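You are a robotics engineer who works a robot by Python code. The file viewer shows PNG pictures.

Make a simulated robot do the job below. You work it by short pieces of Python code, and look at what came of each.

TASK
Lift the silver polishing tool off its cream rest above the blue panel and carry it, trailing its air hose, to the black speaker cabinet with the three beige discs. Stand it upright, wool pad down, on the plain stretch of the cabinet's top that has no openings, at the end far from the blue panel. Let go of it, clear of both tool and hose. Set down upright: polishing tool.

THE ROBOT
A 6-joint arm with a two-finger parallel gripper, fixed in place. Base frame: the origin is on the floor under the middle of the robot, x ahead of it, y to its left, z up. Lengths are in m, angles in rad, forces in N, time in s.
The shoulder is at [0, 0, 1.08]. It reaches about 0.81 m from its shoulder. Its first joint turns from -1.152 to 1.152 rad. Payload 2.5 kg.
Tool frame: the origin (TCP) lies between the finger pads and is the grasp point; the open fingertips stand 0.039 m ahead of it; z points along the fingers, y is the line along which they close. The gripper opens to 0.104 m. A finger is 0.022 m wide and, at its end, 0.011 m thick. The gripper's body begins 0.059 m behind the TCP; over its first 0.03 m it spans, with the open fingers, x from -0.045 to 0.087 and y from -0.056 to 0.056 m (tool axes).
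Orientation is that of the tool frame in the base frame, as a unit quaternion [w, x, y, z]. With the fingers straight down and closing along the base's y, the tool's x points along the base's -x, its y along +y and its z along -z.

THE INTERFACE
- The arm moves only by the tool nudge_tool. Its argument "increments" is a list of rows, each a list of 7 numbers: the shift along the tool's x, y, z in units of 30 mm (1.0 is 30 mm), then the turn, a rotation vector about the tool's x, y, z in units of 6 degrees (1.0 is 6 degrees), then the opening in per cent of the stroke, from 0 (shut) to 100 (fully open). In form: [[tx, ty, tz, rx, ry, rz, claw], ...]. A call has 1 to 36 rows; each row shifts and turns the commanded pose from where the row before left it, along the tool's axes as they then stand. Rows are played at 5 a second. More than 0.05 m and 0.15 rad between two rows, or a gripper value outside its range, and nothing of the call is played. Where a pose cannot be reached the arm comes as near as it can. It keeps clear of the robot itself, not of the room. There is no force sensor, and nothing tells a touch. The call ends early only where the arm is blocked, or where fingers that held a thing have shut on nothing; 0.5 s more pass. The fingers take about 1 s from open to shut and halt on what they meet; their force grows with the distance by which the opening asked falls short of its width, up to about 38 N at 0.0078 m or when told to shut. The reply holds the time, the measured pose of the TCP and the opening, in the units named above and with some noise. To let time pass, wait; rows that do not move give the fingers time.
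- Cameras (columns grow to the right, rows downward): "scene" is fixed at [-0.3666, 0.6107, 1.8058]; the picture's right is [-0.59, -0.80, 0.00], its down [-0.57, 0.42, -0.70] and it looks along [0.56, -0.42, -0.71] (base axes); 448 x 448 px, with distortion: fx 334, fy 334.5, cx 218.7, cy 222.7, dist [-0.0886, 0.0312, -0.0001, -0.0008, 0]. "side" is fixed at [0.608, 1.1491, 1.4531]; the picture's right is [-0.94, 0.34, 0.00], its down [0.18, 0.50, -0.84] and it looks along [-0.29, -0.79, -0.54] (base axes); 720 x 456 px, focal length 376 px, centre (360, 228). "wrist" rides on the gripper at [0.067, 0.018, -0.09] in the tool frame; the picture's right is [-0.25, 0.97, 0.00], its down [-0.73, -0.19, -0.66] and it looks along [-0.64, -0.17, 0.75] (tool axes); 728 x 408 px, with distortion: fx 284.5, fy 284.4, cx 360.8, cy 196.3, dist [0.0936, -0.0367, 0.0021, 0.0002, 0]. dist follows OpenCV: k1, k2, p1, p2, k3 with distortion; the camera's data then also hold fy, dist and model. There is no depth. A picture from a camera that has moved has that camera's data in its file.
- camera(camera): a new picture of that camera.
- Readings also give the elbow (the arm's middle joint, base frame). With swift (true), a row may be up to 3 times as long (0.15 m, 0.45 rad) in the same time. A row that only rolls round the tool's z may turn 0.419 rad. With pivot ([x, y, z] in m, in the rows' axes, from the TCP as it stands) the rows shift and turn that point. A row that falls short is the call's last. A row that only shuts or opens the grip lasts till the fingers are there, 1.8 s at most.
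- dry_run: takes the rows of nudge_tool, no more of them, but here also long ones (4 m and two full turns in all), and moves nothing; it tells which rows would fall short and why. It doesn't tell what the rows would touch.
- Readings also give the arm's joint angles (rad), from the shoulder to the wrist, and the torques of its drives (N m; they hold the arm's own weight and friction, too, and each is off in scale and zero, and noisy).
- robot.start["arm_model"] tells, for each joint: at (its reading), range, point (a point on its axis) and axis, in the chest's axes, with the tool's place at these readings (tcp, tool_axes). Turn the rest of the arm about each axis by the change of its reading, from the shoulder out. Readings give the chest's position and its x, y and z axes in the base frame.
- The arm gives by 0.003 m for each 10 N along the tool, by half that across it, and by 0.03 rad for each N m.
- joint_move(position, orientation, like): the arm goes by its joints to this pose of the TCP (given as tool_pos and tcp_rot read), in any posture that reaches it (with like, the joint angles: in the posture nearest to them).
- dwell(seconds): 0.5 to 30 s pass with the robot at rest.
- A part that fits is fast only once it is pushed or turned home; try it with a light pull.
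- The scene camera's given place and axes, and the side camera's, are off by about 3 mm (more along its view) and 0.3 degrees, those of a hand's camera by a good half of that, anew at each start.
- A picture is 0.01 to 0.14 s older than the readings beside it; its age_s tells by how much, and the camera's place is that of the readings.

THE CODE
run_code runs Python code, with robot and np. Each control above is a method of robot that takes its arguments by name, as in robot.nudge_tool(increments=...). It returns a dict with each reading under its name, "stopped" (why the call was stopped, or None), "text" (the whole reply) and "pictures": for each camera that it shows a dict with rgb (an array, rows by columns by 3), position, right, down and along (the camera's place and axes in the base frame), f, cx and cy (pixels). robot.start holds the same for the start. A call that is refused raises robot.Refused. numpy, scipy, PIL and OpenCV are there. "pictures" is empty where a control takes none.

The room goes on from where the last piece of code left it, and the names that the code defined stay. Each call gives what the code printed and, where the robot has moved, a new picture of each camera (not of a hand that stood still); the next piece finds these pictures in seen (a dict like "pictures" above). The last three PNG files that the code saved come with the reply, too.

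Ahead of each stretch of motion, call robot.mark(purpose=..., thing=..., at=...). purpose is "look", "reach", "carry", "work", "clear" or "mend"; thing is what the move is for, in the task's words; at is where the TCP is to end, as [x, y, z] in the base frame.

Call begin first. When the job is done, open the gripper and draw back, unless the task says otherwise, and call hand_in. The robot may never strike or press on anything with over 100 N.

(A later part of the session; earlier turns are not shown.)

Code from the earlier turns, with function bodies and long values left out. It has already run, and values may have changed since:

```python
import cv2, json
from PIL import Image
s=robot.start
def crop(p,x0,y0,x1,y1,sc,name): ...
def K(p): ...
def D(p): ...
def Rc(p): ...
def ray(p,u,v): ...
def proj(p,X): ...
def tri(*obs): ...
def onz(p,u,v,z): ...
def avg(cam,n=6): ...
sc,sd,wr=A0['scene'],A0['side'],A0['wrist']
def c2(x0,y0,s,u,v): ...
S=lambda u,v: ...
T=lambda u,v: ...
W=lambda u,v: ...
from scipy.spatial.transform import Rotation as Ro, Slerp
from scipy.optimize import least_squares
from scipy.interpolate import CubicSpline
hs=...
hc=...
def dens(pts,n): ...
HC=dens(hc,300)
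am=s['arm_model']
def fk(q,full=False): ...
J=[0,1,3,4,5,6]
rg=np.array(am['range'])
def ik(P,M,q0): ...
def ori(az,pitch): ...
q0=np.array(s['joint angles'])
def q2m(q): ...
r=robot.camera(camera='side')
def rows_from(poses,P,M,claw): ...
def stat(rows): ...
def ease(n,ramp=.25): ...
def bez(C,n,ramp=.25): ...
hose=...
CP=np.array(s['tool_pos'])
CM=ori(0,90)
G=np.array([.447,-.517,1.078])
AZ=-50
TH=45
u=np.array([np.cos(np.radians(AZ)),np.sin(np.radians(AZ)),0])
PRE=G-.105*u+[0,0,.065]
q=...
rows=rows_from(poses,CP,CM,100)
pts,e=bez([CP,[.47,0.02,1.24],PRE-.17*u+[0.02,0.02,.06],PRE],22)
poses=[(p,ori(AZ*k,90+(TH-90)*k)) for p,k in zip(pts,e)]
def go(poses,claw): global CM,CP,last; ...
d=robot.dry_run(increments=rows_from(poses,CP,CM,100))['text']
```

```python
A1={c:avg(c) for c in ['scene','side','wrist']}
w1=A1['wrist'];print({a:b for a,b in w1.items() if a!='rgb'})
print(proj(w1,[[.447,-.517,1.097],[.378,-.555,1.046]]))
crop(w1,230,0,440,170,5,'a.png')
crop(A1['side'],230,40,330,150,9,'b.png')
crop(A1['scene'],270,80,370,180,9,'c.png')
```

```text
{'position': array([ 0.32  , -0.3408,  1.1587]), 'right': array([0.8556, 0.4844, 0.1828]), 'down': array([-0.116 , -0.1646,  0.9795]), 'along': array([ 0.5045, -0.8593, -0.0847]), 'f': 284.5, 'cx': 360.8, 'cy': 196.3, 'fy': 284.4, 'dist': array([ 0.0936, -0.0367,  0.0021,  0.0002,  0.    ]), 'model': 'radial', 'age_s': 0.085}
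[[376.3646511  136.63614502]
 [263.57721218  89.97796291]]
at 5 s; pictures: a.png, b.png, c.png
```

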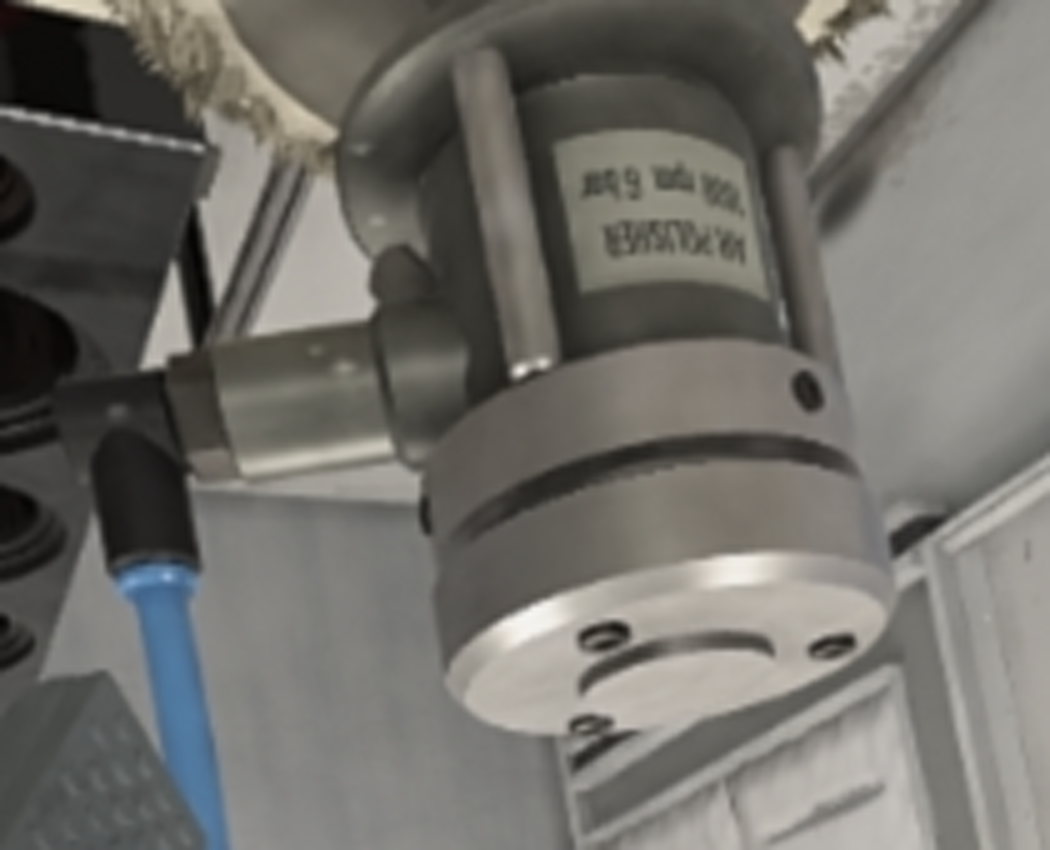

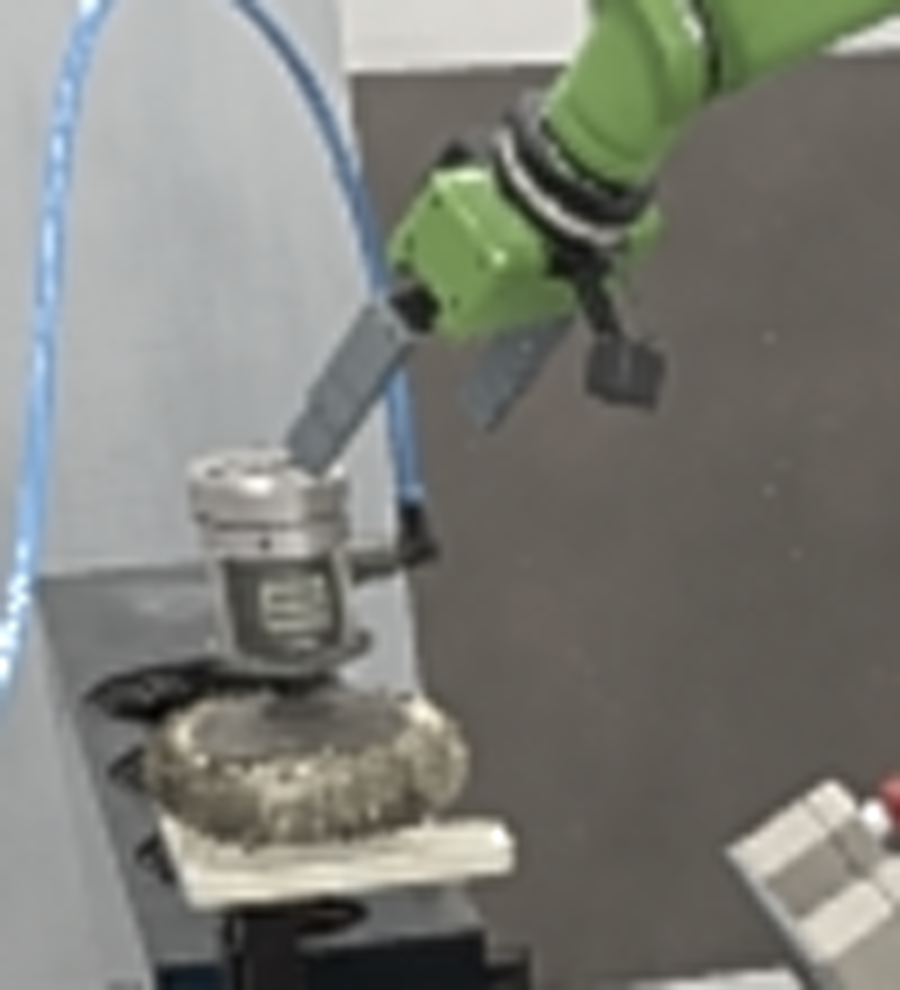

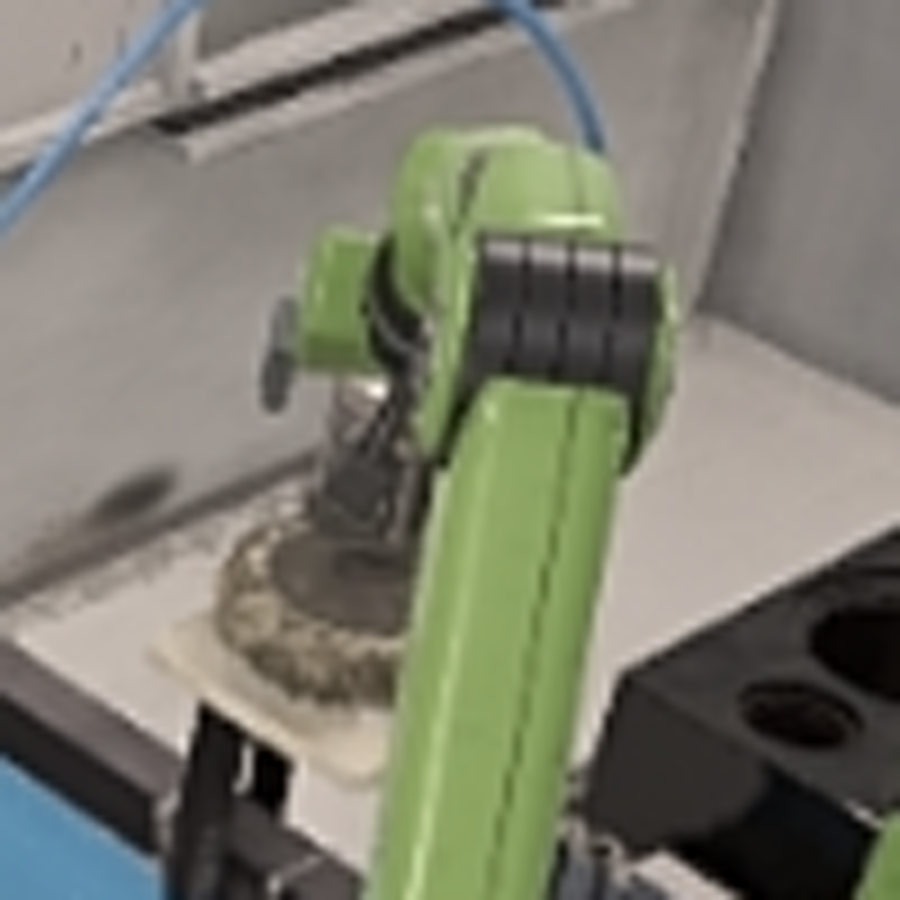

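```python
P1=np.array(last['tool_pos']);M1=q2m(last['tcp_rot'])
Ps=np.array(s['tool_pos']);Ms=q2m(s['tcp_rot'])
tips=np.array([[x,y,.039] for y in (.052,.063,-.052,-.063) for x in (.011,-.011)])
def over(p,X,x0,y0,x1,y1,scl,name,rad=3):
    c=cv2.resize(p['rgb'][y0:y1,x0:x1],None,fx=scl,fy=scl,interpolation=cv2.INTER_CUBIC).copy()
    for uu,vv in proj(p,X):
        cv2.circle(c,(int((uu-x0+.5)*scl),int((vv-y0+.5)*scl)),rad,(255,0,0),-1)
    if name: Image.fromarray(c).save(name)
    return c
over(w1,tips@M1.T+P1,200,40,560,220,4,'a.png')
a=over(sd,tips@Ms.T+Ps,335,60,395,120,10,None);b=over(A1['side'],tips@M1.T+P1,245,50,305,110,10,None);c=over(sc,tips@Ms.T+Ps,155,140,215,200,10,None)
Image.fromarray(np.hstack([a,b,c])).save('b.png')
W1=lambda u,v:(w1,*c2(230,0,5,u,v))
print('top',tri((sd,*c2(220,70,9,358,196)),(sc,*c2(270,90,9,413,277)),W1(674,662)))
print('top side/w',tri((sd,*c2(220,70,9,358,196)),W1(674,662)))
print('hose start',tri((sd,*c2(220,70,9,502,230)),W1(153,572)),tri((sd,*c2(220,70,9,502,230)),(sc,*c2(270,90,9,556,366))))
```

```text
top (array([ 0.4461, -0.5232,  1.0935]), [0.0008, 0.0052, 0.0053])
top side/w (array([ 0.4448, -0.5288,  1.091 ]), [0.0021, 0.0021])
hose start (array([ 0.3754, -0.5644,  1.063 ]), [0.0019, 0.0019]) (array([ 0.3788, -0.5521,  1.069 ]), [0.0016, 0.0016])
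at 5 s; pictures: a.png, b.png
```

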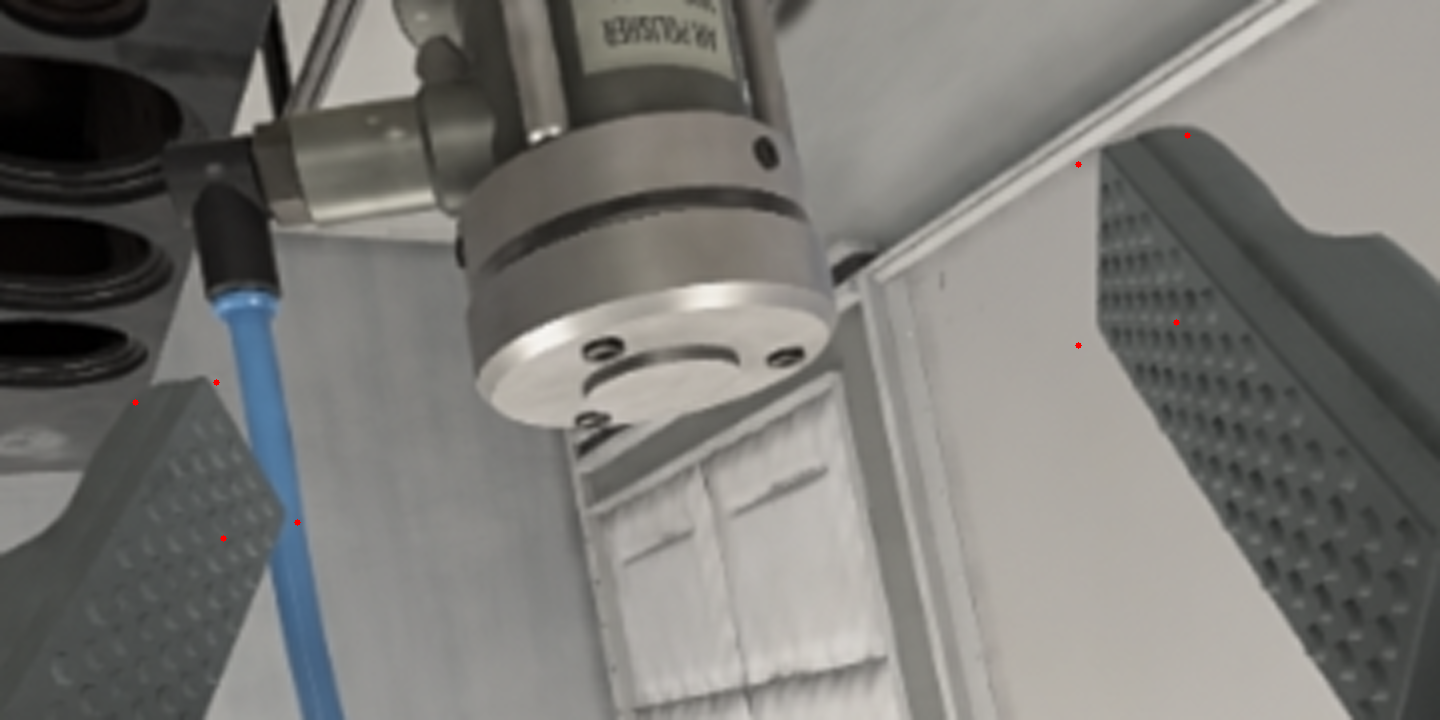

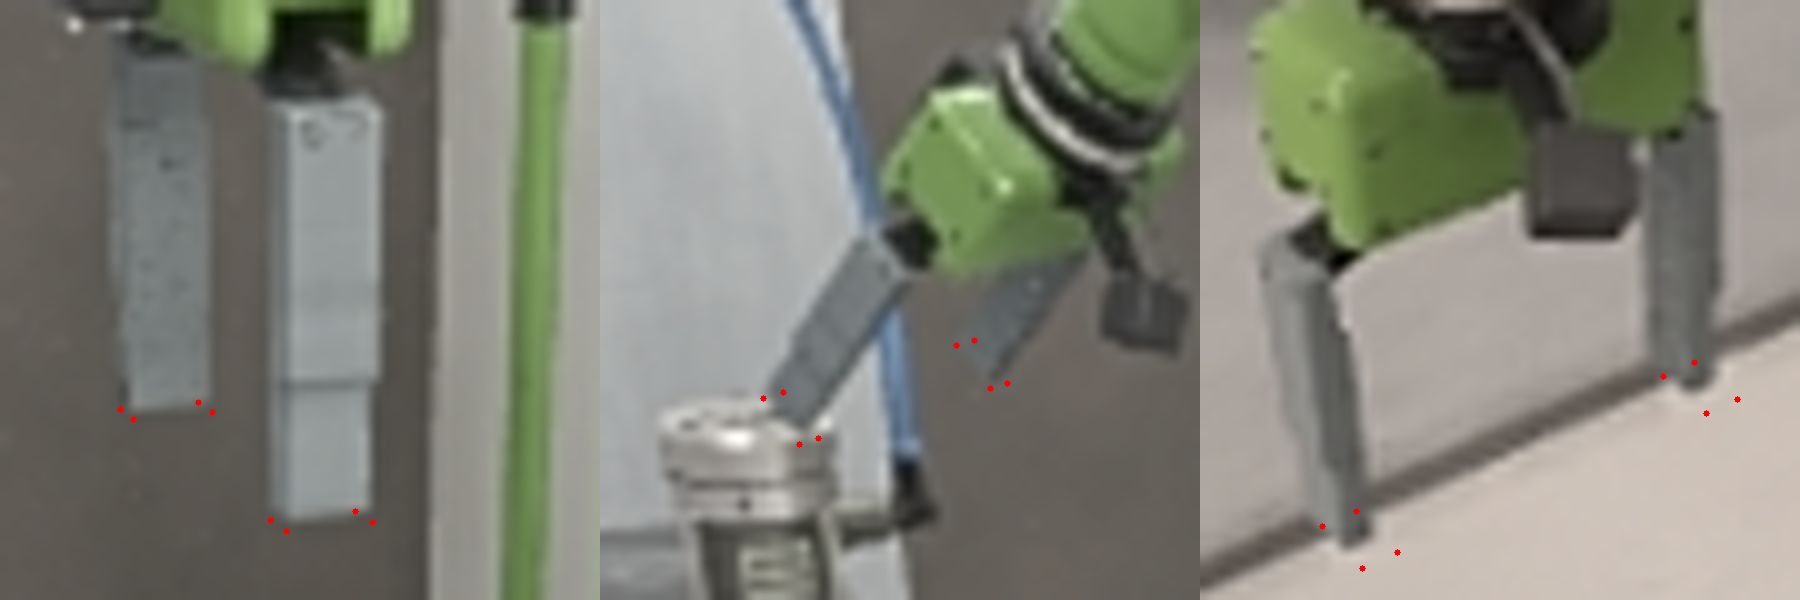

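```python
def adj(p,x,M=None):
    q=dict(p);B=np.eye(3) if M is None else M
    R=Ro.from_rotvec(B@x[3:]).as_matrix();q['position']=p['position']+B@x[:3]
    for k in ('right','down','along'):q[k]=R@p[k]
    q['cx']=p['cx']-.5;q['cy']=p['cy']-.5
    return q
cS=lambda u,v:('sc',*c2(20,180,4,u,v)); cT=lambda u,v:('sd',*c2(240,180,4,u,v)); cW=lambda u,v:('w0',*c2(120,0,2.4,u,v)); cW1=lambda u,v:('w1',*c2(230,0,5,u,v))
OBS={'d1':[cS(829,235),cT(275,190),cW(343,211)],'d2':[cS(681,318),cT(331,310),cW(554,152)],'d3':[cS(516,411),cT(403,464),cW(790,82)],
'cf+':[cS(81,552),cT(455,1055),cW(1340,66)],'cf-':[cS(157,728),cT(821,918)],'cn+':[cS(912,109),cT(131,107)],'cn-':[cS(1026,205),cT(325,75),cW(55,146)],
'rest':[('sd',*c2(220,70,9,278,615)),('w0',*c2(0,140,5,312,494)),('sc',*c2(270,80,9,146,648))],
'top':[('sd',*c2(220,70,9,358,196)),('sc',*c2(270,90,9,413,277)),cW1(674,662)],
'hose':[('sd',*c2(220,70,9,502,230)),('sc',*c2(270,90,9,556,366)),cW1(153,572)]}
names=list(OBS);raw={'sc':sc,'sd':sd,'w0':wr,'w1':w1}
X0=np.array([tri(*[(raw[c],a,b) for c,a,b in OBS[n]])[0] for n in names])
FO=[('sd',Ps,Ms,(-.011,.063),c2(335,60,10,286,521)),('sd',Ps,Ms,(.011,.063),c2(335,60,10,372,510)),('sd',Ps,Ms,(-.011,-.052),c2(335,60,10,130,412)),('sd',Ps,Ms,(.011,-.052),c2(335,60,10,210,405)),
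('sd',P1,M1,(.011,-.052),c2(245,50,10,392,380)),('sd',P1,M1,(-.011,.063),c2(245,50,10,162,390)),
('sc',Ps,Ms,(0,.0575),c2(155,140,10,146,525)),('sc',Ps,Ms,(0,-.0575),c2(155,140,10,488,372)),
('w1',P1,M1,(.011,.052),c2(200,40,4,1098,150)),('w1',P1,M1,(-.011,.052),c2(200,40,4,1098,328)),('w1',P1,M1,(.011,-.052),c2(200,40,4,205,377)),('w1',P1,M1,(-.011,-.052),c2(200,40,4,286,513))]
def cams(x): return {'sc':adj(sc,x[0:6]),'sd':adj(sd,x[6:12]),'w0':adj(wr,x[12:18]+x[18:24],Ms),'w1':adj(w1,x[12:18],M1)}
def res(x):
    C=cams(x);X=x[26:].reshape(-1,3);r=[]
    for n,p in zip(names,X):
        for c,a,b in OBS[n]: r+=list((proj(C[c],p)[0]-[a,b])/(1 if c=='w1' else .4))
    for c,P,M,(a,b),uv in FO: r+=list((proj(C[c],P+M@[a,b+np.sign(b)*x[25],.039+x[24]])[0]-uv)/.7)
    r+=list(x[:26]/([.003]*3+[.005]*3+[.003]*3+[.005]*3+[.002]*3+[.003]*3+[.001]*3+[.003]*3+[.003,.001]))
    r+=list((X[3:7,2]-X[3:7,2].mean())/.001)+list((X[:3,2]-X[:3,2].mean())/.0005)
    return np.array(r)
B=least_squares(res,np.r_[np.zeros(26),X0.ravel()],x_scale=.003);print(B.cost,len(B.fun));print(B.x[:24].reshape(4,6).round(4),B.x[24:26])
sig=np.sqrt(np.diag(np.linalg.inv(B.jac.T@B.jac)))[26:].reshape(-1,3)
XX=dict(zip(names,B.x[26:].reshape(-1,3)))
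for n,sg in zip(names,sig):print(n,XX[n].round(4),sg.round(4))
C=cams(B.x)
def circ(c,r,z,n=36): a=np.linspace(0,2*np.pi,n,endpoint=False);return np.c_[c[0]+r*np.cos(a),c[1]+r*np.sin(a),np.full(n,z)]
t=XX['top']
over(C['w1'],np.r_[circ(t,.035,t[2]-.002),circ(t,.035,t[2]-.036)],230,0,440,170,5,'a.png',2)
over(C['sd'],np.r_[circ(t,.035,t[2]-.002),circ(t,.035,t[2]-.036),circ(t,.065,XX['rest'][2])],235,80,295,150,14,'b.png',2);
```

```text
12.91965503969885 113
[[-0.0019  0.0023  0.0011  0.0004  0.0009 -0.0044]
 [ 0.0001 -0.0004 -0.0013 -0.0004  0.0037  0.0011]
 [-0.0012 -0.0011 -0.0002 -0.0008 -0.0023 -0.0005]
 [-0.0007 -0.0003  0.     -0.0003 -0.0025 -0.001 ]] [-0.00134639  0.00106418]
d1 [0.3871 0.0014 0.7225] [0.0015 0.0019 0.0025]
d2 [0.3864 0.1939 0.7225] [0.0016 0.0015 0.0025]
d3 [0.3862 0.3854 0.7225] [0.0016 0.0013 0.0025]
cf+ [0.4857 0.784  0.7227] [0.002  0.0017 0.0027]
cf- [0.2855 0.7819 0.7222] [0.002  0.0017 0.0028]
cn+ [ 0.4856 -0.2004  0.7224] [0.002  0.0032 0.0028]
cn- [ 0.2865 -0.1971  0.7229] [0.0015 0.0027 0.0028]
rest [ 0.514  -0.4466  0.9262] [0.0019 0.0039 0.0026]
top [ 0.4443 -0.5289  1.0911] [0.0018 0.0029 0.0016]
hose [ 0.3748 -0.5641  1.0635] [0.0013 0.0042 0.0021]
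at 5 s; pictures: a.png, b.png
```

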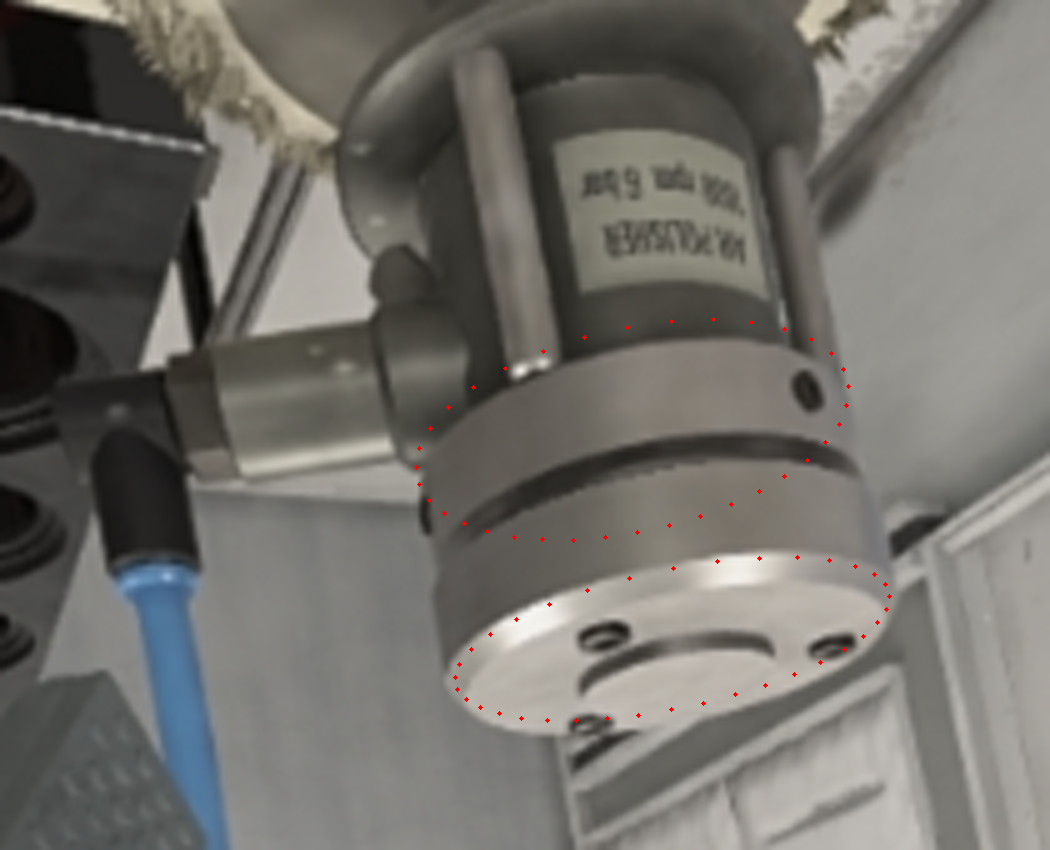

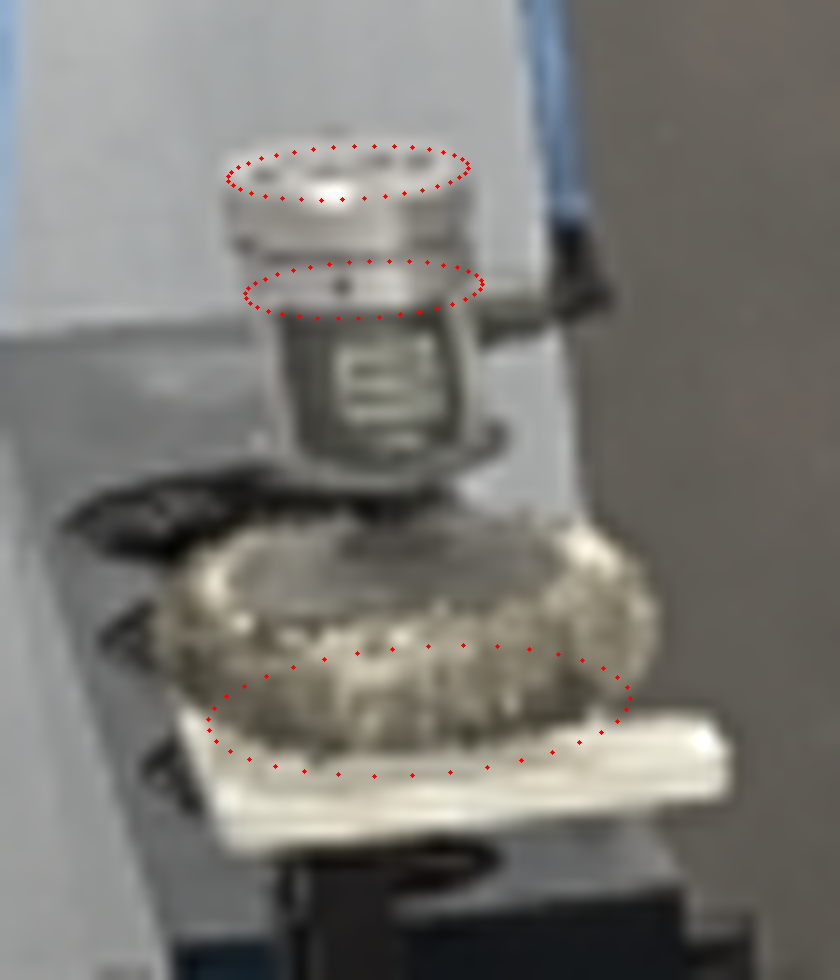

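```python
G=np.array([.4443,-.5289,1.0762]);off=CP-P1
AZ2=-48;Mg=ori(AZ2,TH);Gc=G+off*.8
pts,e=bez([CP,Gc-.085*Mg[:,2],Gc-.06*Mg[:,2],Gc],11,.35)
poses=[(p,ori(AZ+(AZ2-AZ)*min(1,k*2),TH)) for p,k in zip(pts,e)]
for p,m in poses: print((Mg.T@(p-Gc)).round(4))
claw=[100-13*min(1,(i+1)/4) for i in range(11)]
d=robot.dry_run(increments=rows_from(poses,CP,CM,claw))['text'];print(d)
if 'every row is in reach' in d:
    robot.mark(purpose='reach',thing='polishing tool',at=G.tolist())
    go(poses,claw)
    p=avg('side',4);crop(p,230,50,320,150,9,'b.png')
```

```text
[ 0.0309  0.0116 -0.1241]
[ 0.0254  0.0096 -0.1167]
[ 0.018   0.0068 -0.1052]
[ 0.0107  0.004  -0.0909]
[ 0.0054  0.002  -0.0755]
[ 0.0022  0.0008 -0.0594]
[ 0.0007  0.0003 -0.0431]
[ 0.0001  0.0001 -0.0268]
[ 0.      0.     -0.0128]
[ 0.      0.     -0.0033]
[0. 0. 0.]
every row is in reach
n 11 max step 0.0164 max turn 0.008
time_s: 7.6
tool_pos: [0.4438, -0.5279, 1.0748]
tcp_rot: [0.348, 0.378, 0.844, -0.154]
opening: 0.0908
joint angles: [0.88, 0.902, 0.0, 0.922, -0.103, 0.625, -0.234]
joint torques: [0.12, -13.45, -0.1, -5.56, -0.17, -0.65, 0.0]
elbow: [0.1772, -0.2103, 1.265]
joints allow a turn about the tool's z of: [3.142, -2.793]
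chest position: [0.001, -0.0002, 1.0797]
chest axes: [[1.0, 0.0, 0.0], [0.0, 1.0, 0.0], [0.0, 0.0, 1.0]]
err [-0.002   0.0008 -0.0019] [ 0.32  0.04 -0.18]
at 8 s; pictures: scene, wrist, side, b.png
```

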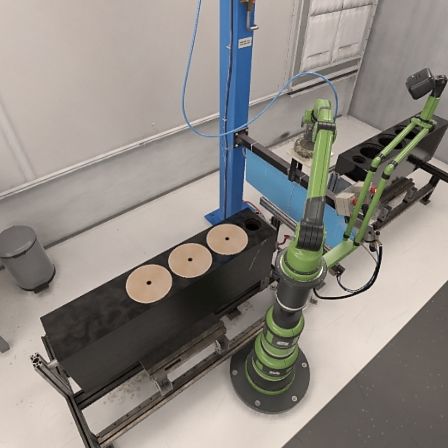

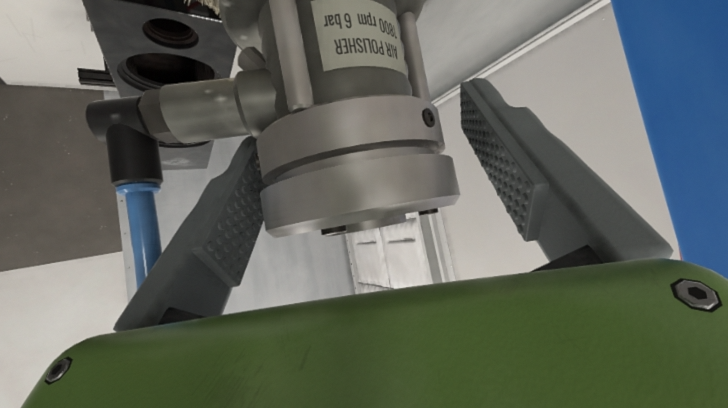

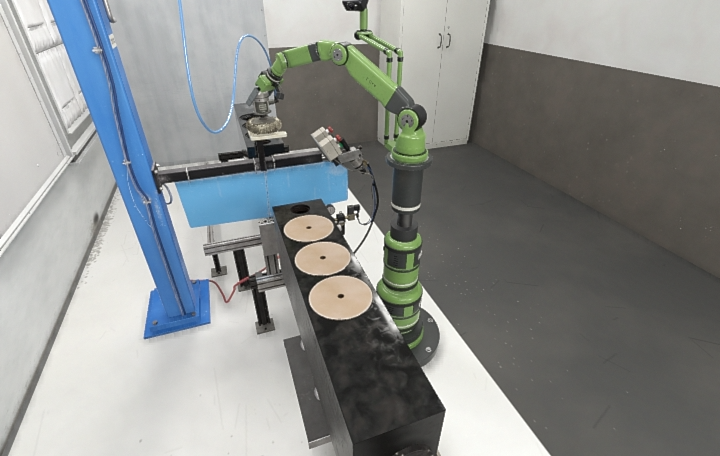

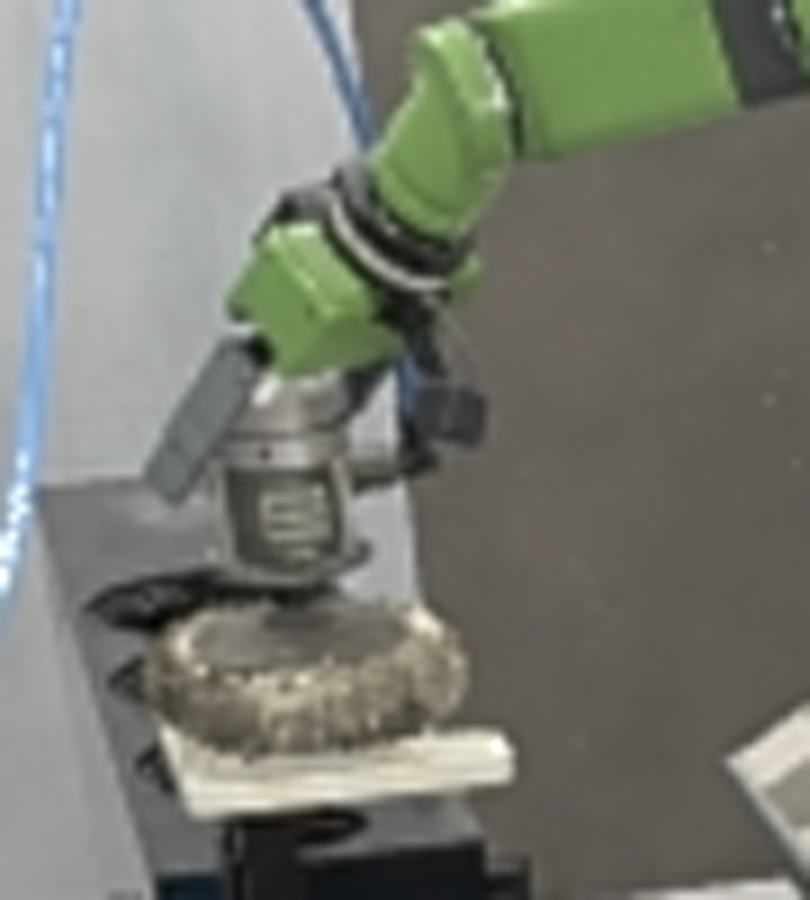

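```python
P2=np.array(last['tool_pos']);M2=q2m(last['tcp_rot']);w2=avg('wrist',4);w2a=adj(w2,B.x[12:18],M2)
pad=np.array([[x,y,z] for y in (.0464,-.0464) for x in (.011,-.011) for z in (.0377,.02,0,-.02)])
over(w2a,np.r_[circ(t,.036,t[2]-.002),circ(t,.035,t[2]-.033),pad@M2.T+P2],80,20,580,300,3,'a.png',2);
print('screw',tri((C['w1'],*c2(230,0,5,807,390)),(w2a,429,117)))
print('hose',tri((C['w1'],*c2(230,0,5,153,572)),(w2a,137,184)))
```

```text
screw (array([ 0.4519, -0.4935,  1.0641]), [0.0005, 0.0005])
hose (array([ 0.3748, -0.5653,  1.0631]), [0.0001, 0.0001])
at 8 s; pictures: a.png
```

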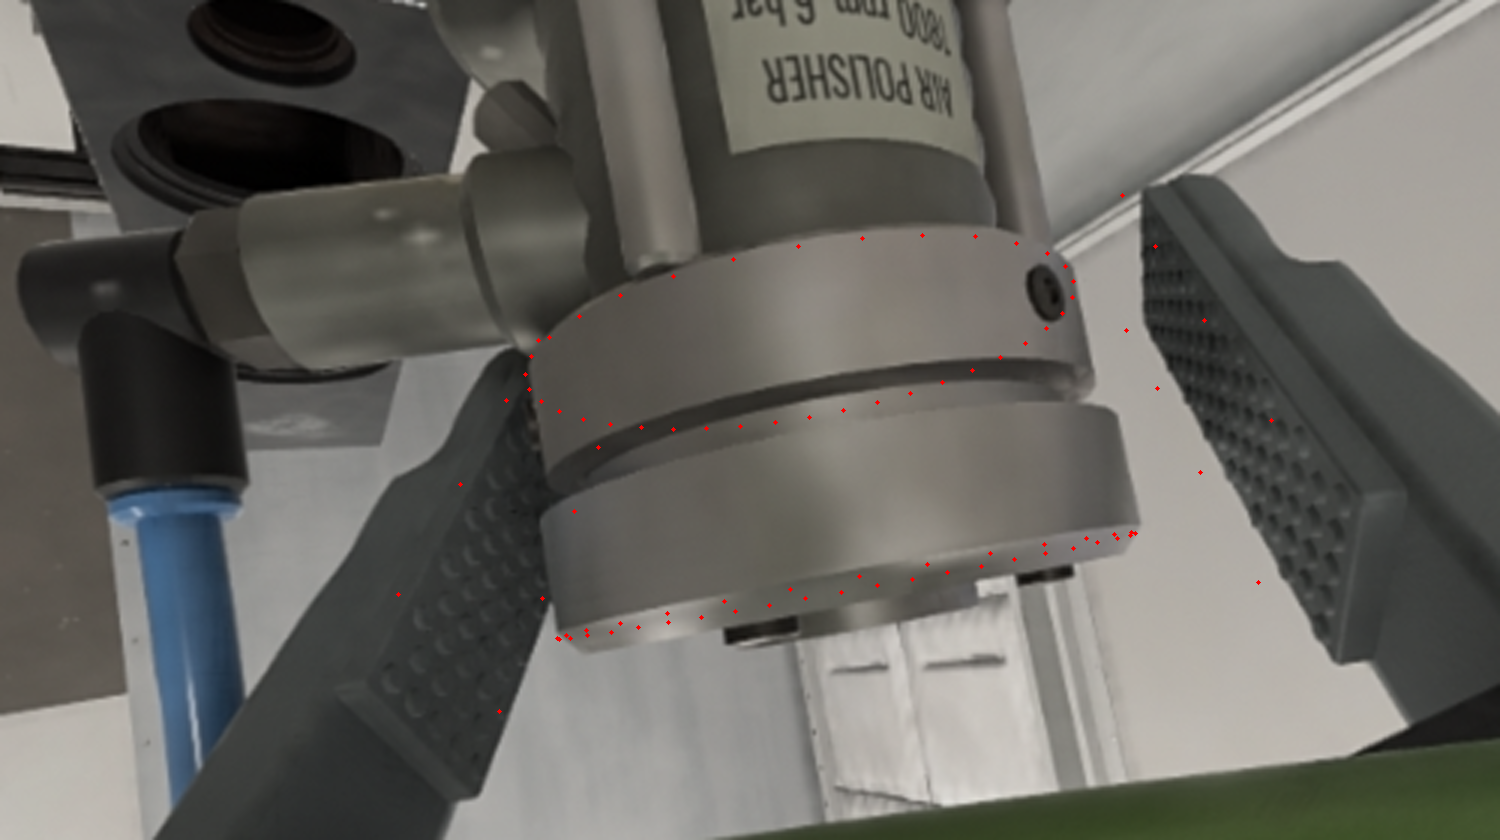

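```python
go([(CP,CM)]*2,0)
Pg=np.array(last['tool_pos']);Mgr=q2m(last['tcp_rot']);wg=avg('wrist',3);CPg=CP.copy()
Image.fromarray(wg['rgb']).save('a.png')
if .064<last['opening']<.078:
    L=CP+[-.004,.006,.05]
    robot.mark(purpose='carry',thing='polishing tool',at=L.tolist())
    pts,e=bez([CP,CP+[0,0,.035],L],6,.45)
    go([(p,CM) for p in pts],0)
    p=avg('side',4);crop(p,230,50,320,150,9,'b.png')
```

```text
n 2 max step 0.0 max turn 0.0
time_s: 8.7
tool_pos: [0.4444, -0.53, 1.0737]
tcp_rot: [0.348, 0.38, 0.843, -0.154]
opening: 0.0728
joint angles: [0.881, 0.902, 0.0, 0.922, -0.101, 0.625, -0.234]
joint torques: [-2.6, -14.36, -0.16, -4.92, 0.18, -0.42, 0.1]
elbow: [0.1744, -0.2141, 1.2613]
joints allow a turn about the tool's z of: [3.142, -2.793]
chest position: [0.001, -0.0003, 1.0797]
chest axes: [[1.0, 0.0, 0.0], [0.0, 1.0, 0.0001], [0.0, -0.0001, 1.0]]
err [-0.0014 -0.0013 -0.003 ] [ 0.38 -0.03 -0.41]
n 6 max step 0.0123 max turn 0.0
time_s: 10.2
tool_pos: [0.4413, -0.5232, 1.1217]
tcp_rot: [0.347, 0.379, 0.844, -0.153]
opening: 0.0728
joint angles: [0.88, 0.85, 0.0, 0.848, -0.154, 0.775, -0.262]
joint torques: [0.15, -21.1, -0.17, -9.73, 0.04, -2.12, 0.04]
elbow: [0.1698, -0.204, 1.2778]
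joints allow a turn about the tool's z of: [3.142, -2.618]
chest position: [0.0011, -0.0003, 1.0797]
chest axes: [[1.0, 0.0, -0.0001], [0.0, 1.0, 0.0001], [0.0001, -0.0001, 1.0]]
err [-0.0005 -0.0005 -0.005 ] [ 0.5   0.08 -0.25]
at 10 s; pictures: scene, wrist, side, a.png, b.png
```

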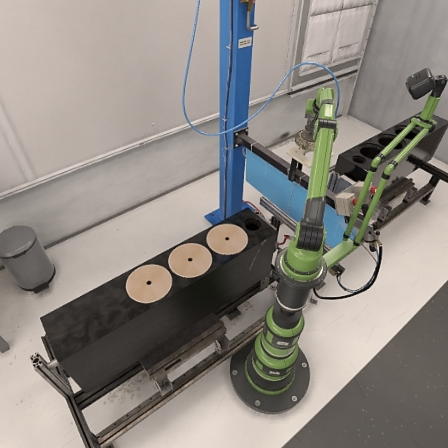

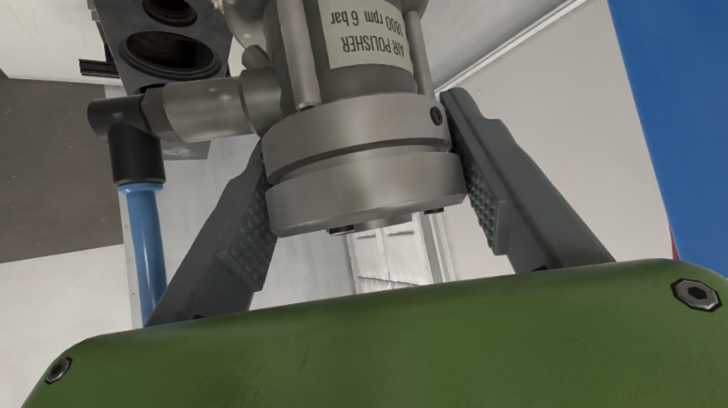

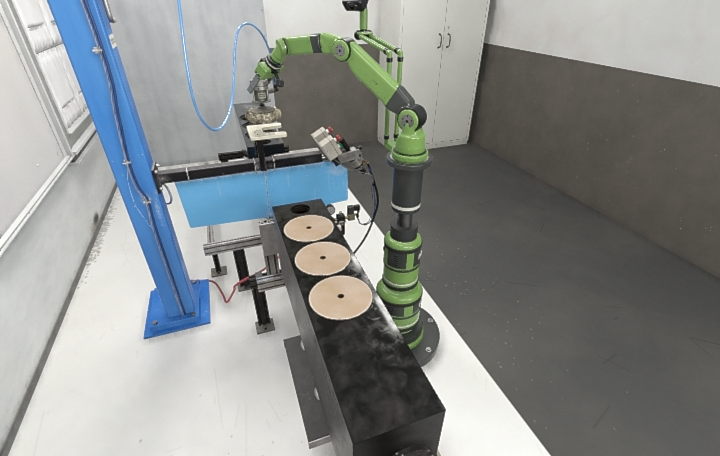

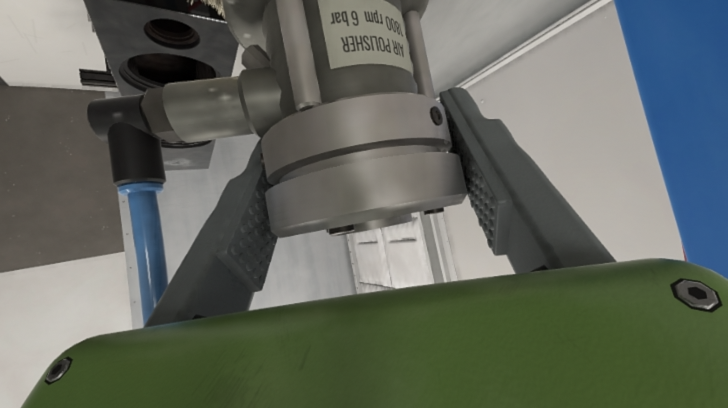

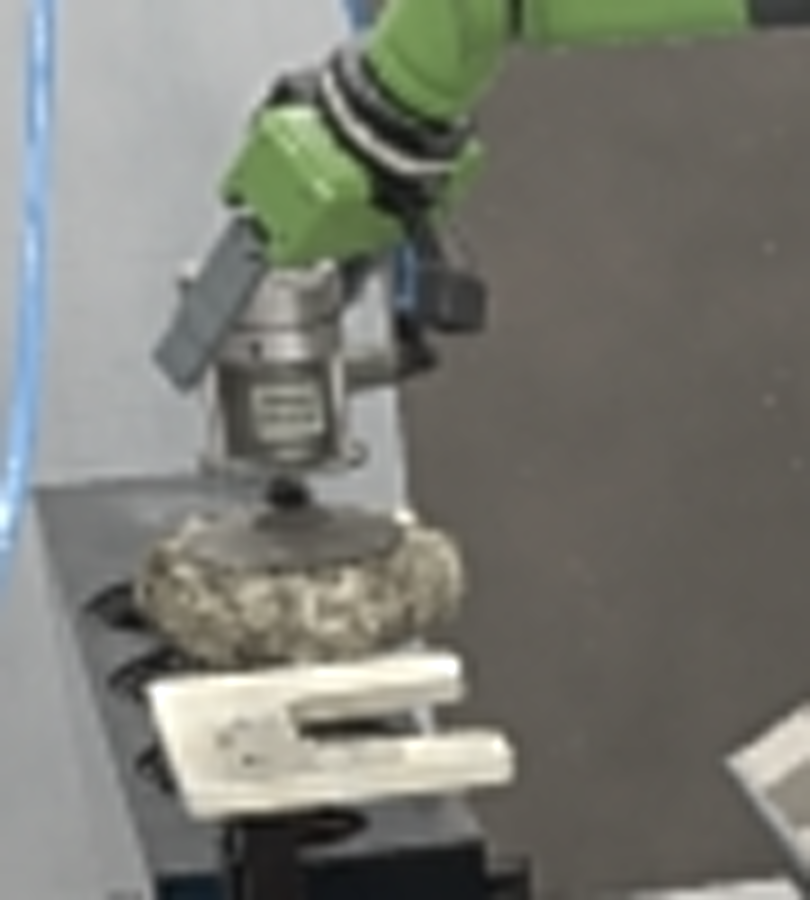

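```python
sdl=avg('side',4);scl=avg('scene',4)
Tg=np.array([.386,.615,.905])
ctrl=[CP,[.43,-.30,1.19],[.50,.10,1.20],[.386,.58,1.17],Tg]
pts,e=bez(ctrl,36,.2)
def azf(p,k): return np.degrees(np.arctan2(p[1],p[0]))+(AZ2-np.degrees(np.arctan2(ctrl[0][1],ctrl[0][0])))*max(0,1-k*4)
poses=[(p,ori(azf(p,k),TH)) for p,k in zip(pts,e)]
q=np.array(last['joint angles'])
for p,m in poses:
    q,er=ik(p,m,q);print(p.round(3),q.round(2),round(er,4))
rows=rows_from(poses,CP,CM,0);stat(rows);print(robot.dry_run(increments=rows)['text'])
for uv in [(150,685),(193,795),(510,760),(452,652)]:
    print([onz(C['sd'],*c2(230,50,9,*uv),z) for z in (.926,.932)])
```

```text
[ 0.442 -0.518  1.128] [ 0.87  0.83  0.    0.86 -0.15  0.77 -0.26] 0.0
[ 0.441 -0.506  1.131] [ 0.86  0.79  0.    0.94 -0.14  0.73 -0.25] 0.0
[ 0.441 -0.485  1.136] [ 0.84  0.72  0.    1.05 -0.13  0.68 -0.24] 0.0
[ 0.441 -0.458  1.142] [ 0.81  0.64  0.    1.17 -0.12  0.63 -0.22] 0.0
[ 0.441 -0.425  1.149] [ 0.77  0.56  0.    1.3  -0.11  0.58 -0.2 ] 0.0
[ 0.442 -0.387  1.155] [ 0.73  0.48  0.    1.41 -0.1   0.54 -0.19] 0.0
[ 0.443 -0.348  1.16 ] [ 0.67  0.4   0.    1.52 -0.1   0.51 -0.17] 0.0
[ 0.444 -0.307  1.164] [ 0.61  0.32  0.    1.62 -0.1   0.48 -0.15] 0.0
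[ 0.446 -0.267  1.168] [ 0.54  0.26  0.    1.7  -0.1   0.46 -0.13] 0.0
[ 0.447 -0.226  1.171] [ 0.47  0.2   0.    1.76 -0.11  0.45 -0.12] 0.0
[ 0.447 -0.186  1.173] [ 0.39  0.16  0.    1.82 -0.11  0.44 -0.11] 0.0
[ 0.448 -0.145  1.175] [ 0.31  0.12  0.    1.87 -0.11  0.43 -0.11] 0.0
[ 0.448 -0.105  1.175] [ 0.23  0.08  0.    1.9  -0.11  0.43 -0.11] 0.0
[ 0.448 -0.064  1.175] [ 0.14  0.06  0.    1.93 -0.11  0.42 -0.11] 0.0
[ 0.448 -0.023  1.175] [ 0.05  0.05  0.    1.95 -0.11  0.42 -0.11] 0.0
[0.447 0.017 1.173] [-0.04  0.05  0.    1.95 -0.1   0.41 -0.1 ] 0.0
[0.446 0.058 1.171] [-0.13  0.06  0.    1.95 -0.1   0.4  -0.1 ] 0.0
[0.444 0.098 1.168] [-0.22  0.07  0.    1.94 -0.1   0.39 -0.1 ] 0.0
[0.442 0.138 1.165] [-0.3   0.1   0.    1.92 -0.1   0.38 -0.1 ] 0.0
[0.439 0.179 1.16 ] [-0.39  0.14  0.    1.89 -0.1   0.37 -0.09] 0.0
[0.437 0.219 1.154] [-0.46  0.19  0.    1.85 -0.09  0.37 -0.09] 0.0
[0.433 0.259 1.147] [-0.54  0.24  0.    1.81 -0.09  0.36 -0.09] 0.0
[0.43  0.298 1.139] [-0.61  0.3   0.    1.75 -0.09  0.35 -0.09] 0.0
[0.426 0.338 1.13 ] [-0.67  0.37  0.    1.69 -0.09  0.35 -0.09] 0.0
[0.421 0.376 1.119] [-0.73  0.44  0.    1.61 -0.09  0.35 -0.09] 0.0
[0.416 0.415 1.105] [-0.78  0.52  0.    1.53 -0.09  0.36 -0.09] 0.0
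[0.411 0.452 1.09 ] [-0.83  0.61  0.    1.44 -0.09  0.36 -0.09] 0.0
[0.406 0.488 1.072] [-0.88  0.7   0.    1.33 -0.09  0.37 -0.09] 0.0
[0.401 0.521 1.05 ] [-0.92  0.8   0.    1.22 -0.1   0.39 -0.1 ] 0.0
[0.396 0.552 1.025] [-0.95  0.9   0.    1.11 -0.1   0.4  -0.1 ] 0.0
[0.392 0.577 0.997] [-0.97  1.01  0.    1.   -0.1   0.41 -0.1 ] 0.0
[0.389 0.595 0.968] [-0.99  1.1   0.    0.9  -0.1   0.41 -0.1 ] 0.0
[0.387 0.606 0.942] [-1.    1.18  0.    0.83 -0.1   0.4  -0.1 ] 0.0
[0.386 0.612 0.922] [-1.01  1.24  0.    0.78 -0.1   0.39 -0.1 ] 0.0
[0.386 0.614 0.909] [-1.01  1.27  0.    0.75 -0.1   0.38 -0.1 ] 0.0
[0.386 0.615 0.905] [-1.01  1.28  0.    0.74 -0.1   0.38 -0.1 ] 0.0
n 36 max step 0.0406 max turn 0.091
every row is in reach
[array([ 0.5137, -0.6221,  0.926 ]), array([ 0.5148, -0.6019,  0.932 ])]
[array([ 0.5119, -0.4442,  0.926 ]), array([ 0.513, -0.426,  0.932])]
[array([ 0.3637, -0.4453,  0.926 ]), array([ 0.3665, -0.4272,  0.932 ])]
[array([ 0.36  , -0.6279,  0.926 ]), array([ 0.3628, -0.6076,  0.932 ])]
at 10 s; pictures: scene, wrist, side
```

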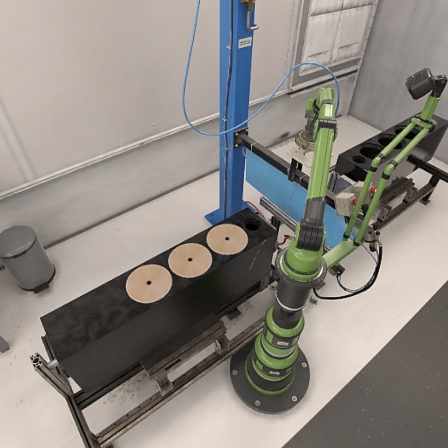

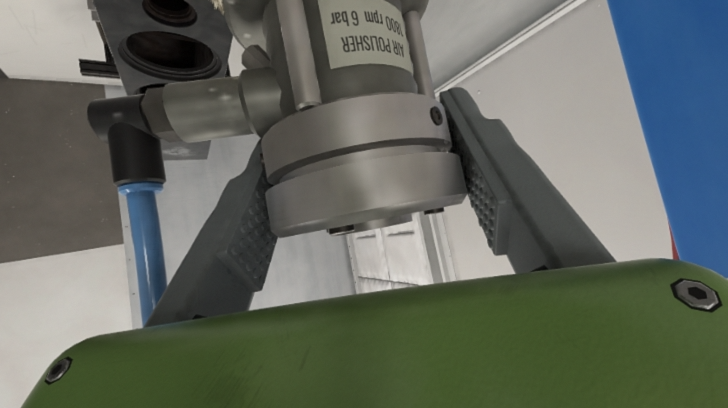

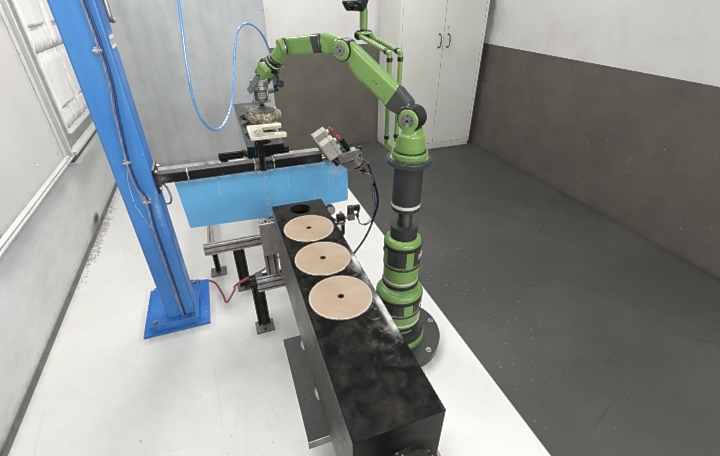

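```python
PP,EE=bez(ctrl,2000,1e-6)
def along(ks):
    out=[]
    for k in ks:
        p=np.array([np.interp(k,EE,PP[:,j]) for j in range(3)]);out.append((p,ori(azf(p,k),TH)))
    return out
K1=.52
poses=along(ease(22,.25)*K1)
robot.mark(purpose='carry',thing='polishing tool',at=poses[-1][0].tolist())
go(poses,0);
```

```text
n 22 max step 0.0361 max turn 0.08
time_s: 15.1
tool_pos: [0.4442, 0.1246, 1.1638]
tcp_rot: [0.377, -0.126, 0.916, 0.054]
opening: 0.0728
joint angles: [-0.272, 0.098, 0.0, 1.925, -0.089, 0.391, -0.106]
joint torques: [0.18, -11.35, -0.07, -9.39, -0.12, -2.07, -0.04]
elbow: [0.0584, 0.0177, 1.4048]
joints allow a turn about the tool's z of: [3.142, -2.967]
chest position: [0.0011, -0.0002, 1.0797]
chest axes: [[1.0, 0.0, -0.0001], [0.0, 1.0, 0.0], [0.0001, 0.0, 1.0]]
err [ 0.0015  0.0016 -0.0023] [0.16 0.28 0.24]
at 15 s; pictures: scene, wrist, side
```

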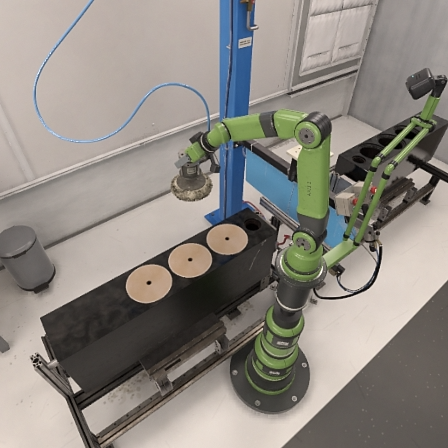

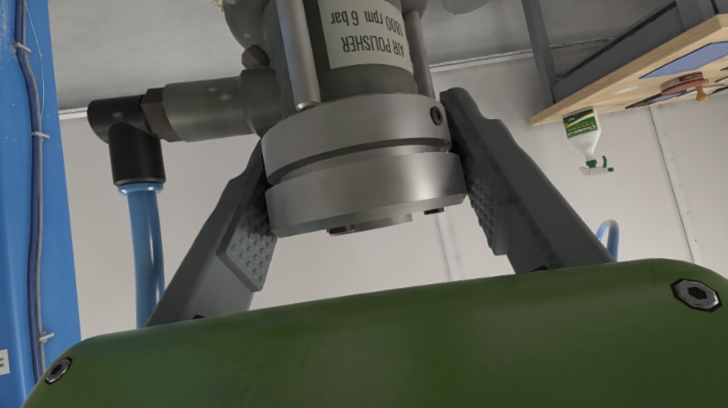

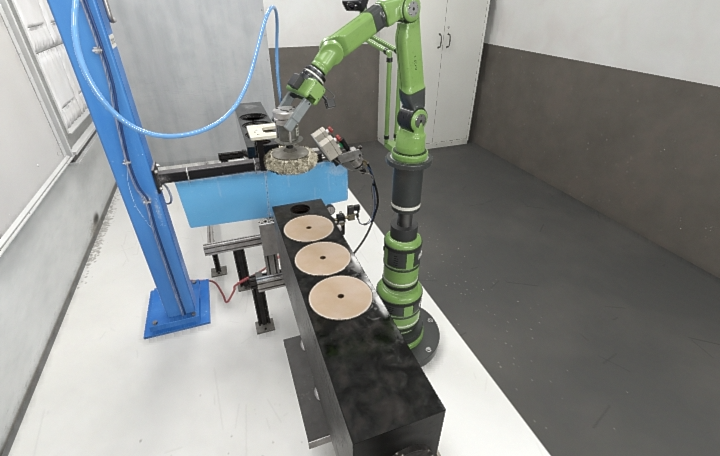

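```python
def hose3d(hs,hc):
    HC=dens(hc,250)
    for uu,vv in hs:
        r=[tri((C['sd'],uu,vv),(C['sc'],a,b)) for a,b in HC]
        e=np.array([x[1][0] for x in r])
        idx=[i for i in range(len(e)) if e[i]<0.008 and e[i]==e[max(0,i-8):i+9].min()]
        print((uu,vv),[(i,r[i][0].round(3).tolist()) for i in idx])
hose3d([(279,90),(277,50),(276,15),(270,8),(262,30),(253,63),(243,95),(225,118),(195,132),(165,136),(130,124),(100,95),(80,55),(72,1)],
[(210,125),(207,103),(195,91),(175,84),(155,88),(140,104),(125,125),(105,137),(80,142),(55,134),(40,116),(35,92),(42,66),(62,39),(92,1)])
```

```text
(279, 90) [(118, [0.504, 0.425, 1.301]), (119, [0.505, 0.429, 1.301])]
(277, 50) [(11, [0.44, 0.042, 1.315]), (82, [0.478, 0.29, 1.346]), (146, [0.511, 0.506, 1.373])]
(276, 15) [(32, [0.444, 0.113, 1.4]), (63, [0.464, 0.237, 1.406]), (158, [0.508, 0.516, 1.42])]
(270, 8) [(52, [0.468, 0.192, 1.417]), (162, [0.516, 0.515, 1.43])]
(262, 30) [(27, [0.476, 0.07, 1.366]), (67, [0.497, 0.236, 1.379]), (156, [0.53, 0.513, 1.401])]
(253, 63) [(12, [0.503, -0.0, 1.281]), (82, [0.527, 0.271, 1.32]), (146, [0.549, 0.502, 1.355])]
(243, 95) [(1, [0.541, -0.031, 1.192]), (99, [0.561, 0.327, 1.27]), (134, [0.57, 0.471, 1.302])]
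(225, 118) [(117, [0.604, 0.399, 1.248]), (118, [0.604, 0.403, 1.249]), (119, [0.604, 0.408, 1.25])]
(195, 132) [(0, [0.703, -0.144, 1.07]), (106, [0.666, 0.33, 1.206]), (107, [0.666, 0.336, 1.208]), (128, [0.659, 0.435, 1.237])]
(165, 136) [(3, [0.799, -0.217, 1.037]), (4, [0.8, -0.219, 1.04]), (93, [0.735, 0.242, 1.178]), (138, [0.704, 0.464, 1.245])]
(130, 124) [(16, [0.898, -0.263, 1.075]), (77, [0.816, 0.14, 1.183]), (150, [0.745, 0.484, 1.276])]
(100, 95) [(46, [0.907, -0.071, 1.21]), (51, [0.897, -0.03, 1.218]), (162, [0.771, 0.487, 1.321])]
(80, 55) [(174, [0.781, 0.473, 1.373])]
(72, 1) [(191, [0.778, 0.432, 1.437])]
at 15 s; pictures: none, as the robot has not moved
```

```python
poses=along(K1+ease(24,.3)*(1-K1))
robot.mark(purpose='carry',thing='polishing tool',at=poses[-1][0].tolist())
go(poses,0);
A3={c:avg(c,4) for c in ['scene','side']}
P3=np.array(last['tool_pos']);M3=q2m(last['tcp_rot'])
sd3=adj(A3['side'],B.x[6:12]);sc3=adj(A3['scene'],B.x[:6])
def held(X,P,M): return (X-Pg)@Mgr@M.T+P
model=np.r_[circ(t,.036,1.089),circ(t,.075,.955),circ(t,.06,.927)]
over(sd3,held(model,P3,M3),310,240,460,420,6,'a.png',2)
over(sc3,held(model,P3,M3),30,240,160,370,7,'b.png',2);
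```

```text
n 24 max step 0.0319 max turn 0.057
time_s: 21.4
tool_pos: [0.3854, 0.6161, 0.9082]
tcp_rot: [0.335, -0.446, 0.809, 0.187]
opening: 0.0728
joint angles: [-1.011, 1.283, 0.0, 0.74, -0.086, 0.384, -0.103]
joint torques: [-0.01, -23.66, -0.14, -9.73, -0.23, -2.08, -0.02]
elbow: [0.1727, 0.2751, 1.1483]
joints allow a turn about the tool's z of: [3.142, -2.967]
chest position: [0.0011, 0.0, 1.0797]
chest axes: [[1.0, 0.0, -0.0001], [0.0, 1.0, -0.0002], [0.0001, 0.0002, 1.0]]
err [-0.0006  0.0011  0.0032] [ 0.2   0.12 -0.06]
at 24 s; pictures: scene, wrist, side, a.png, b.png
```

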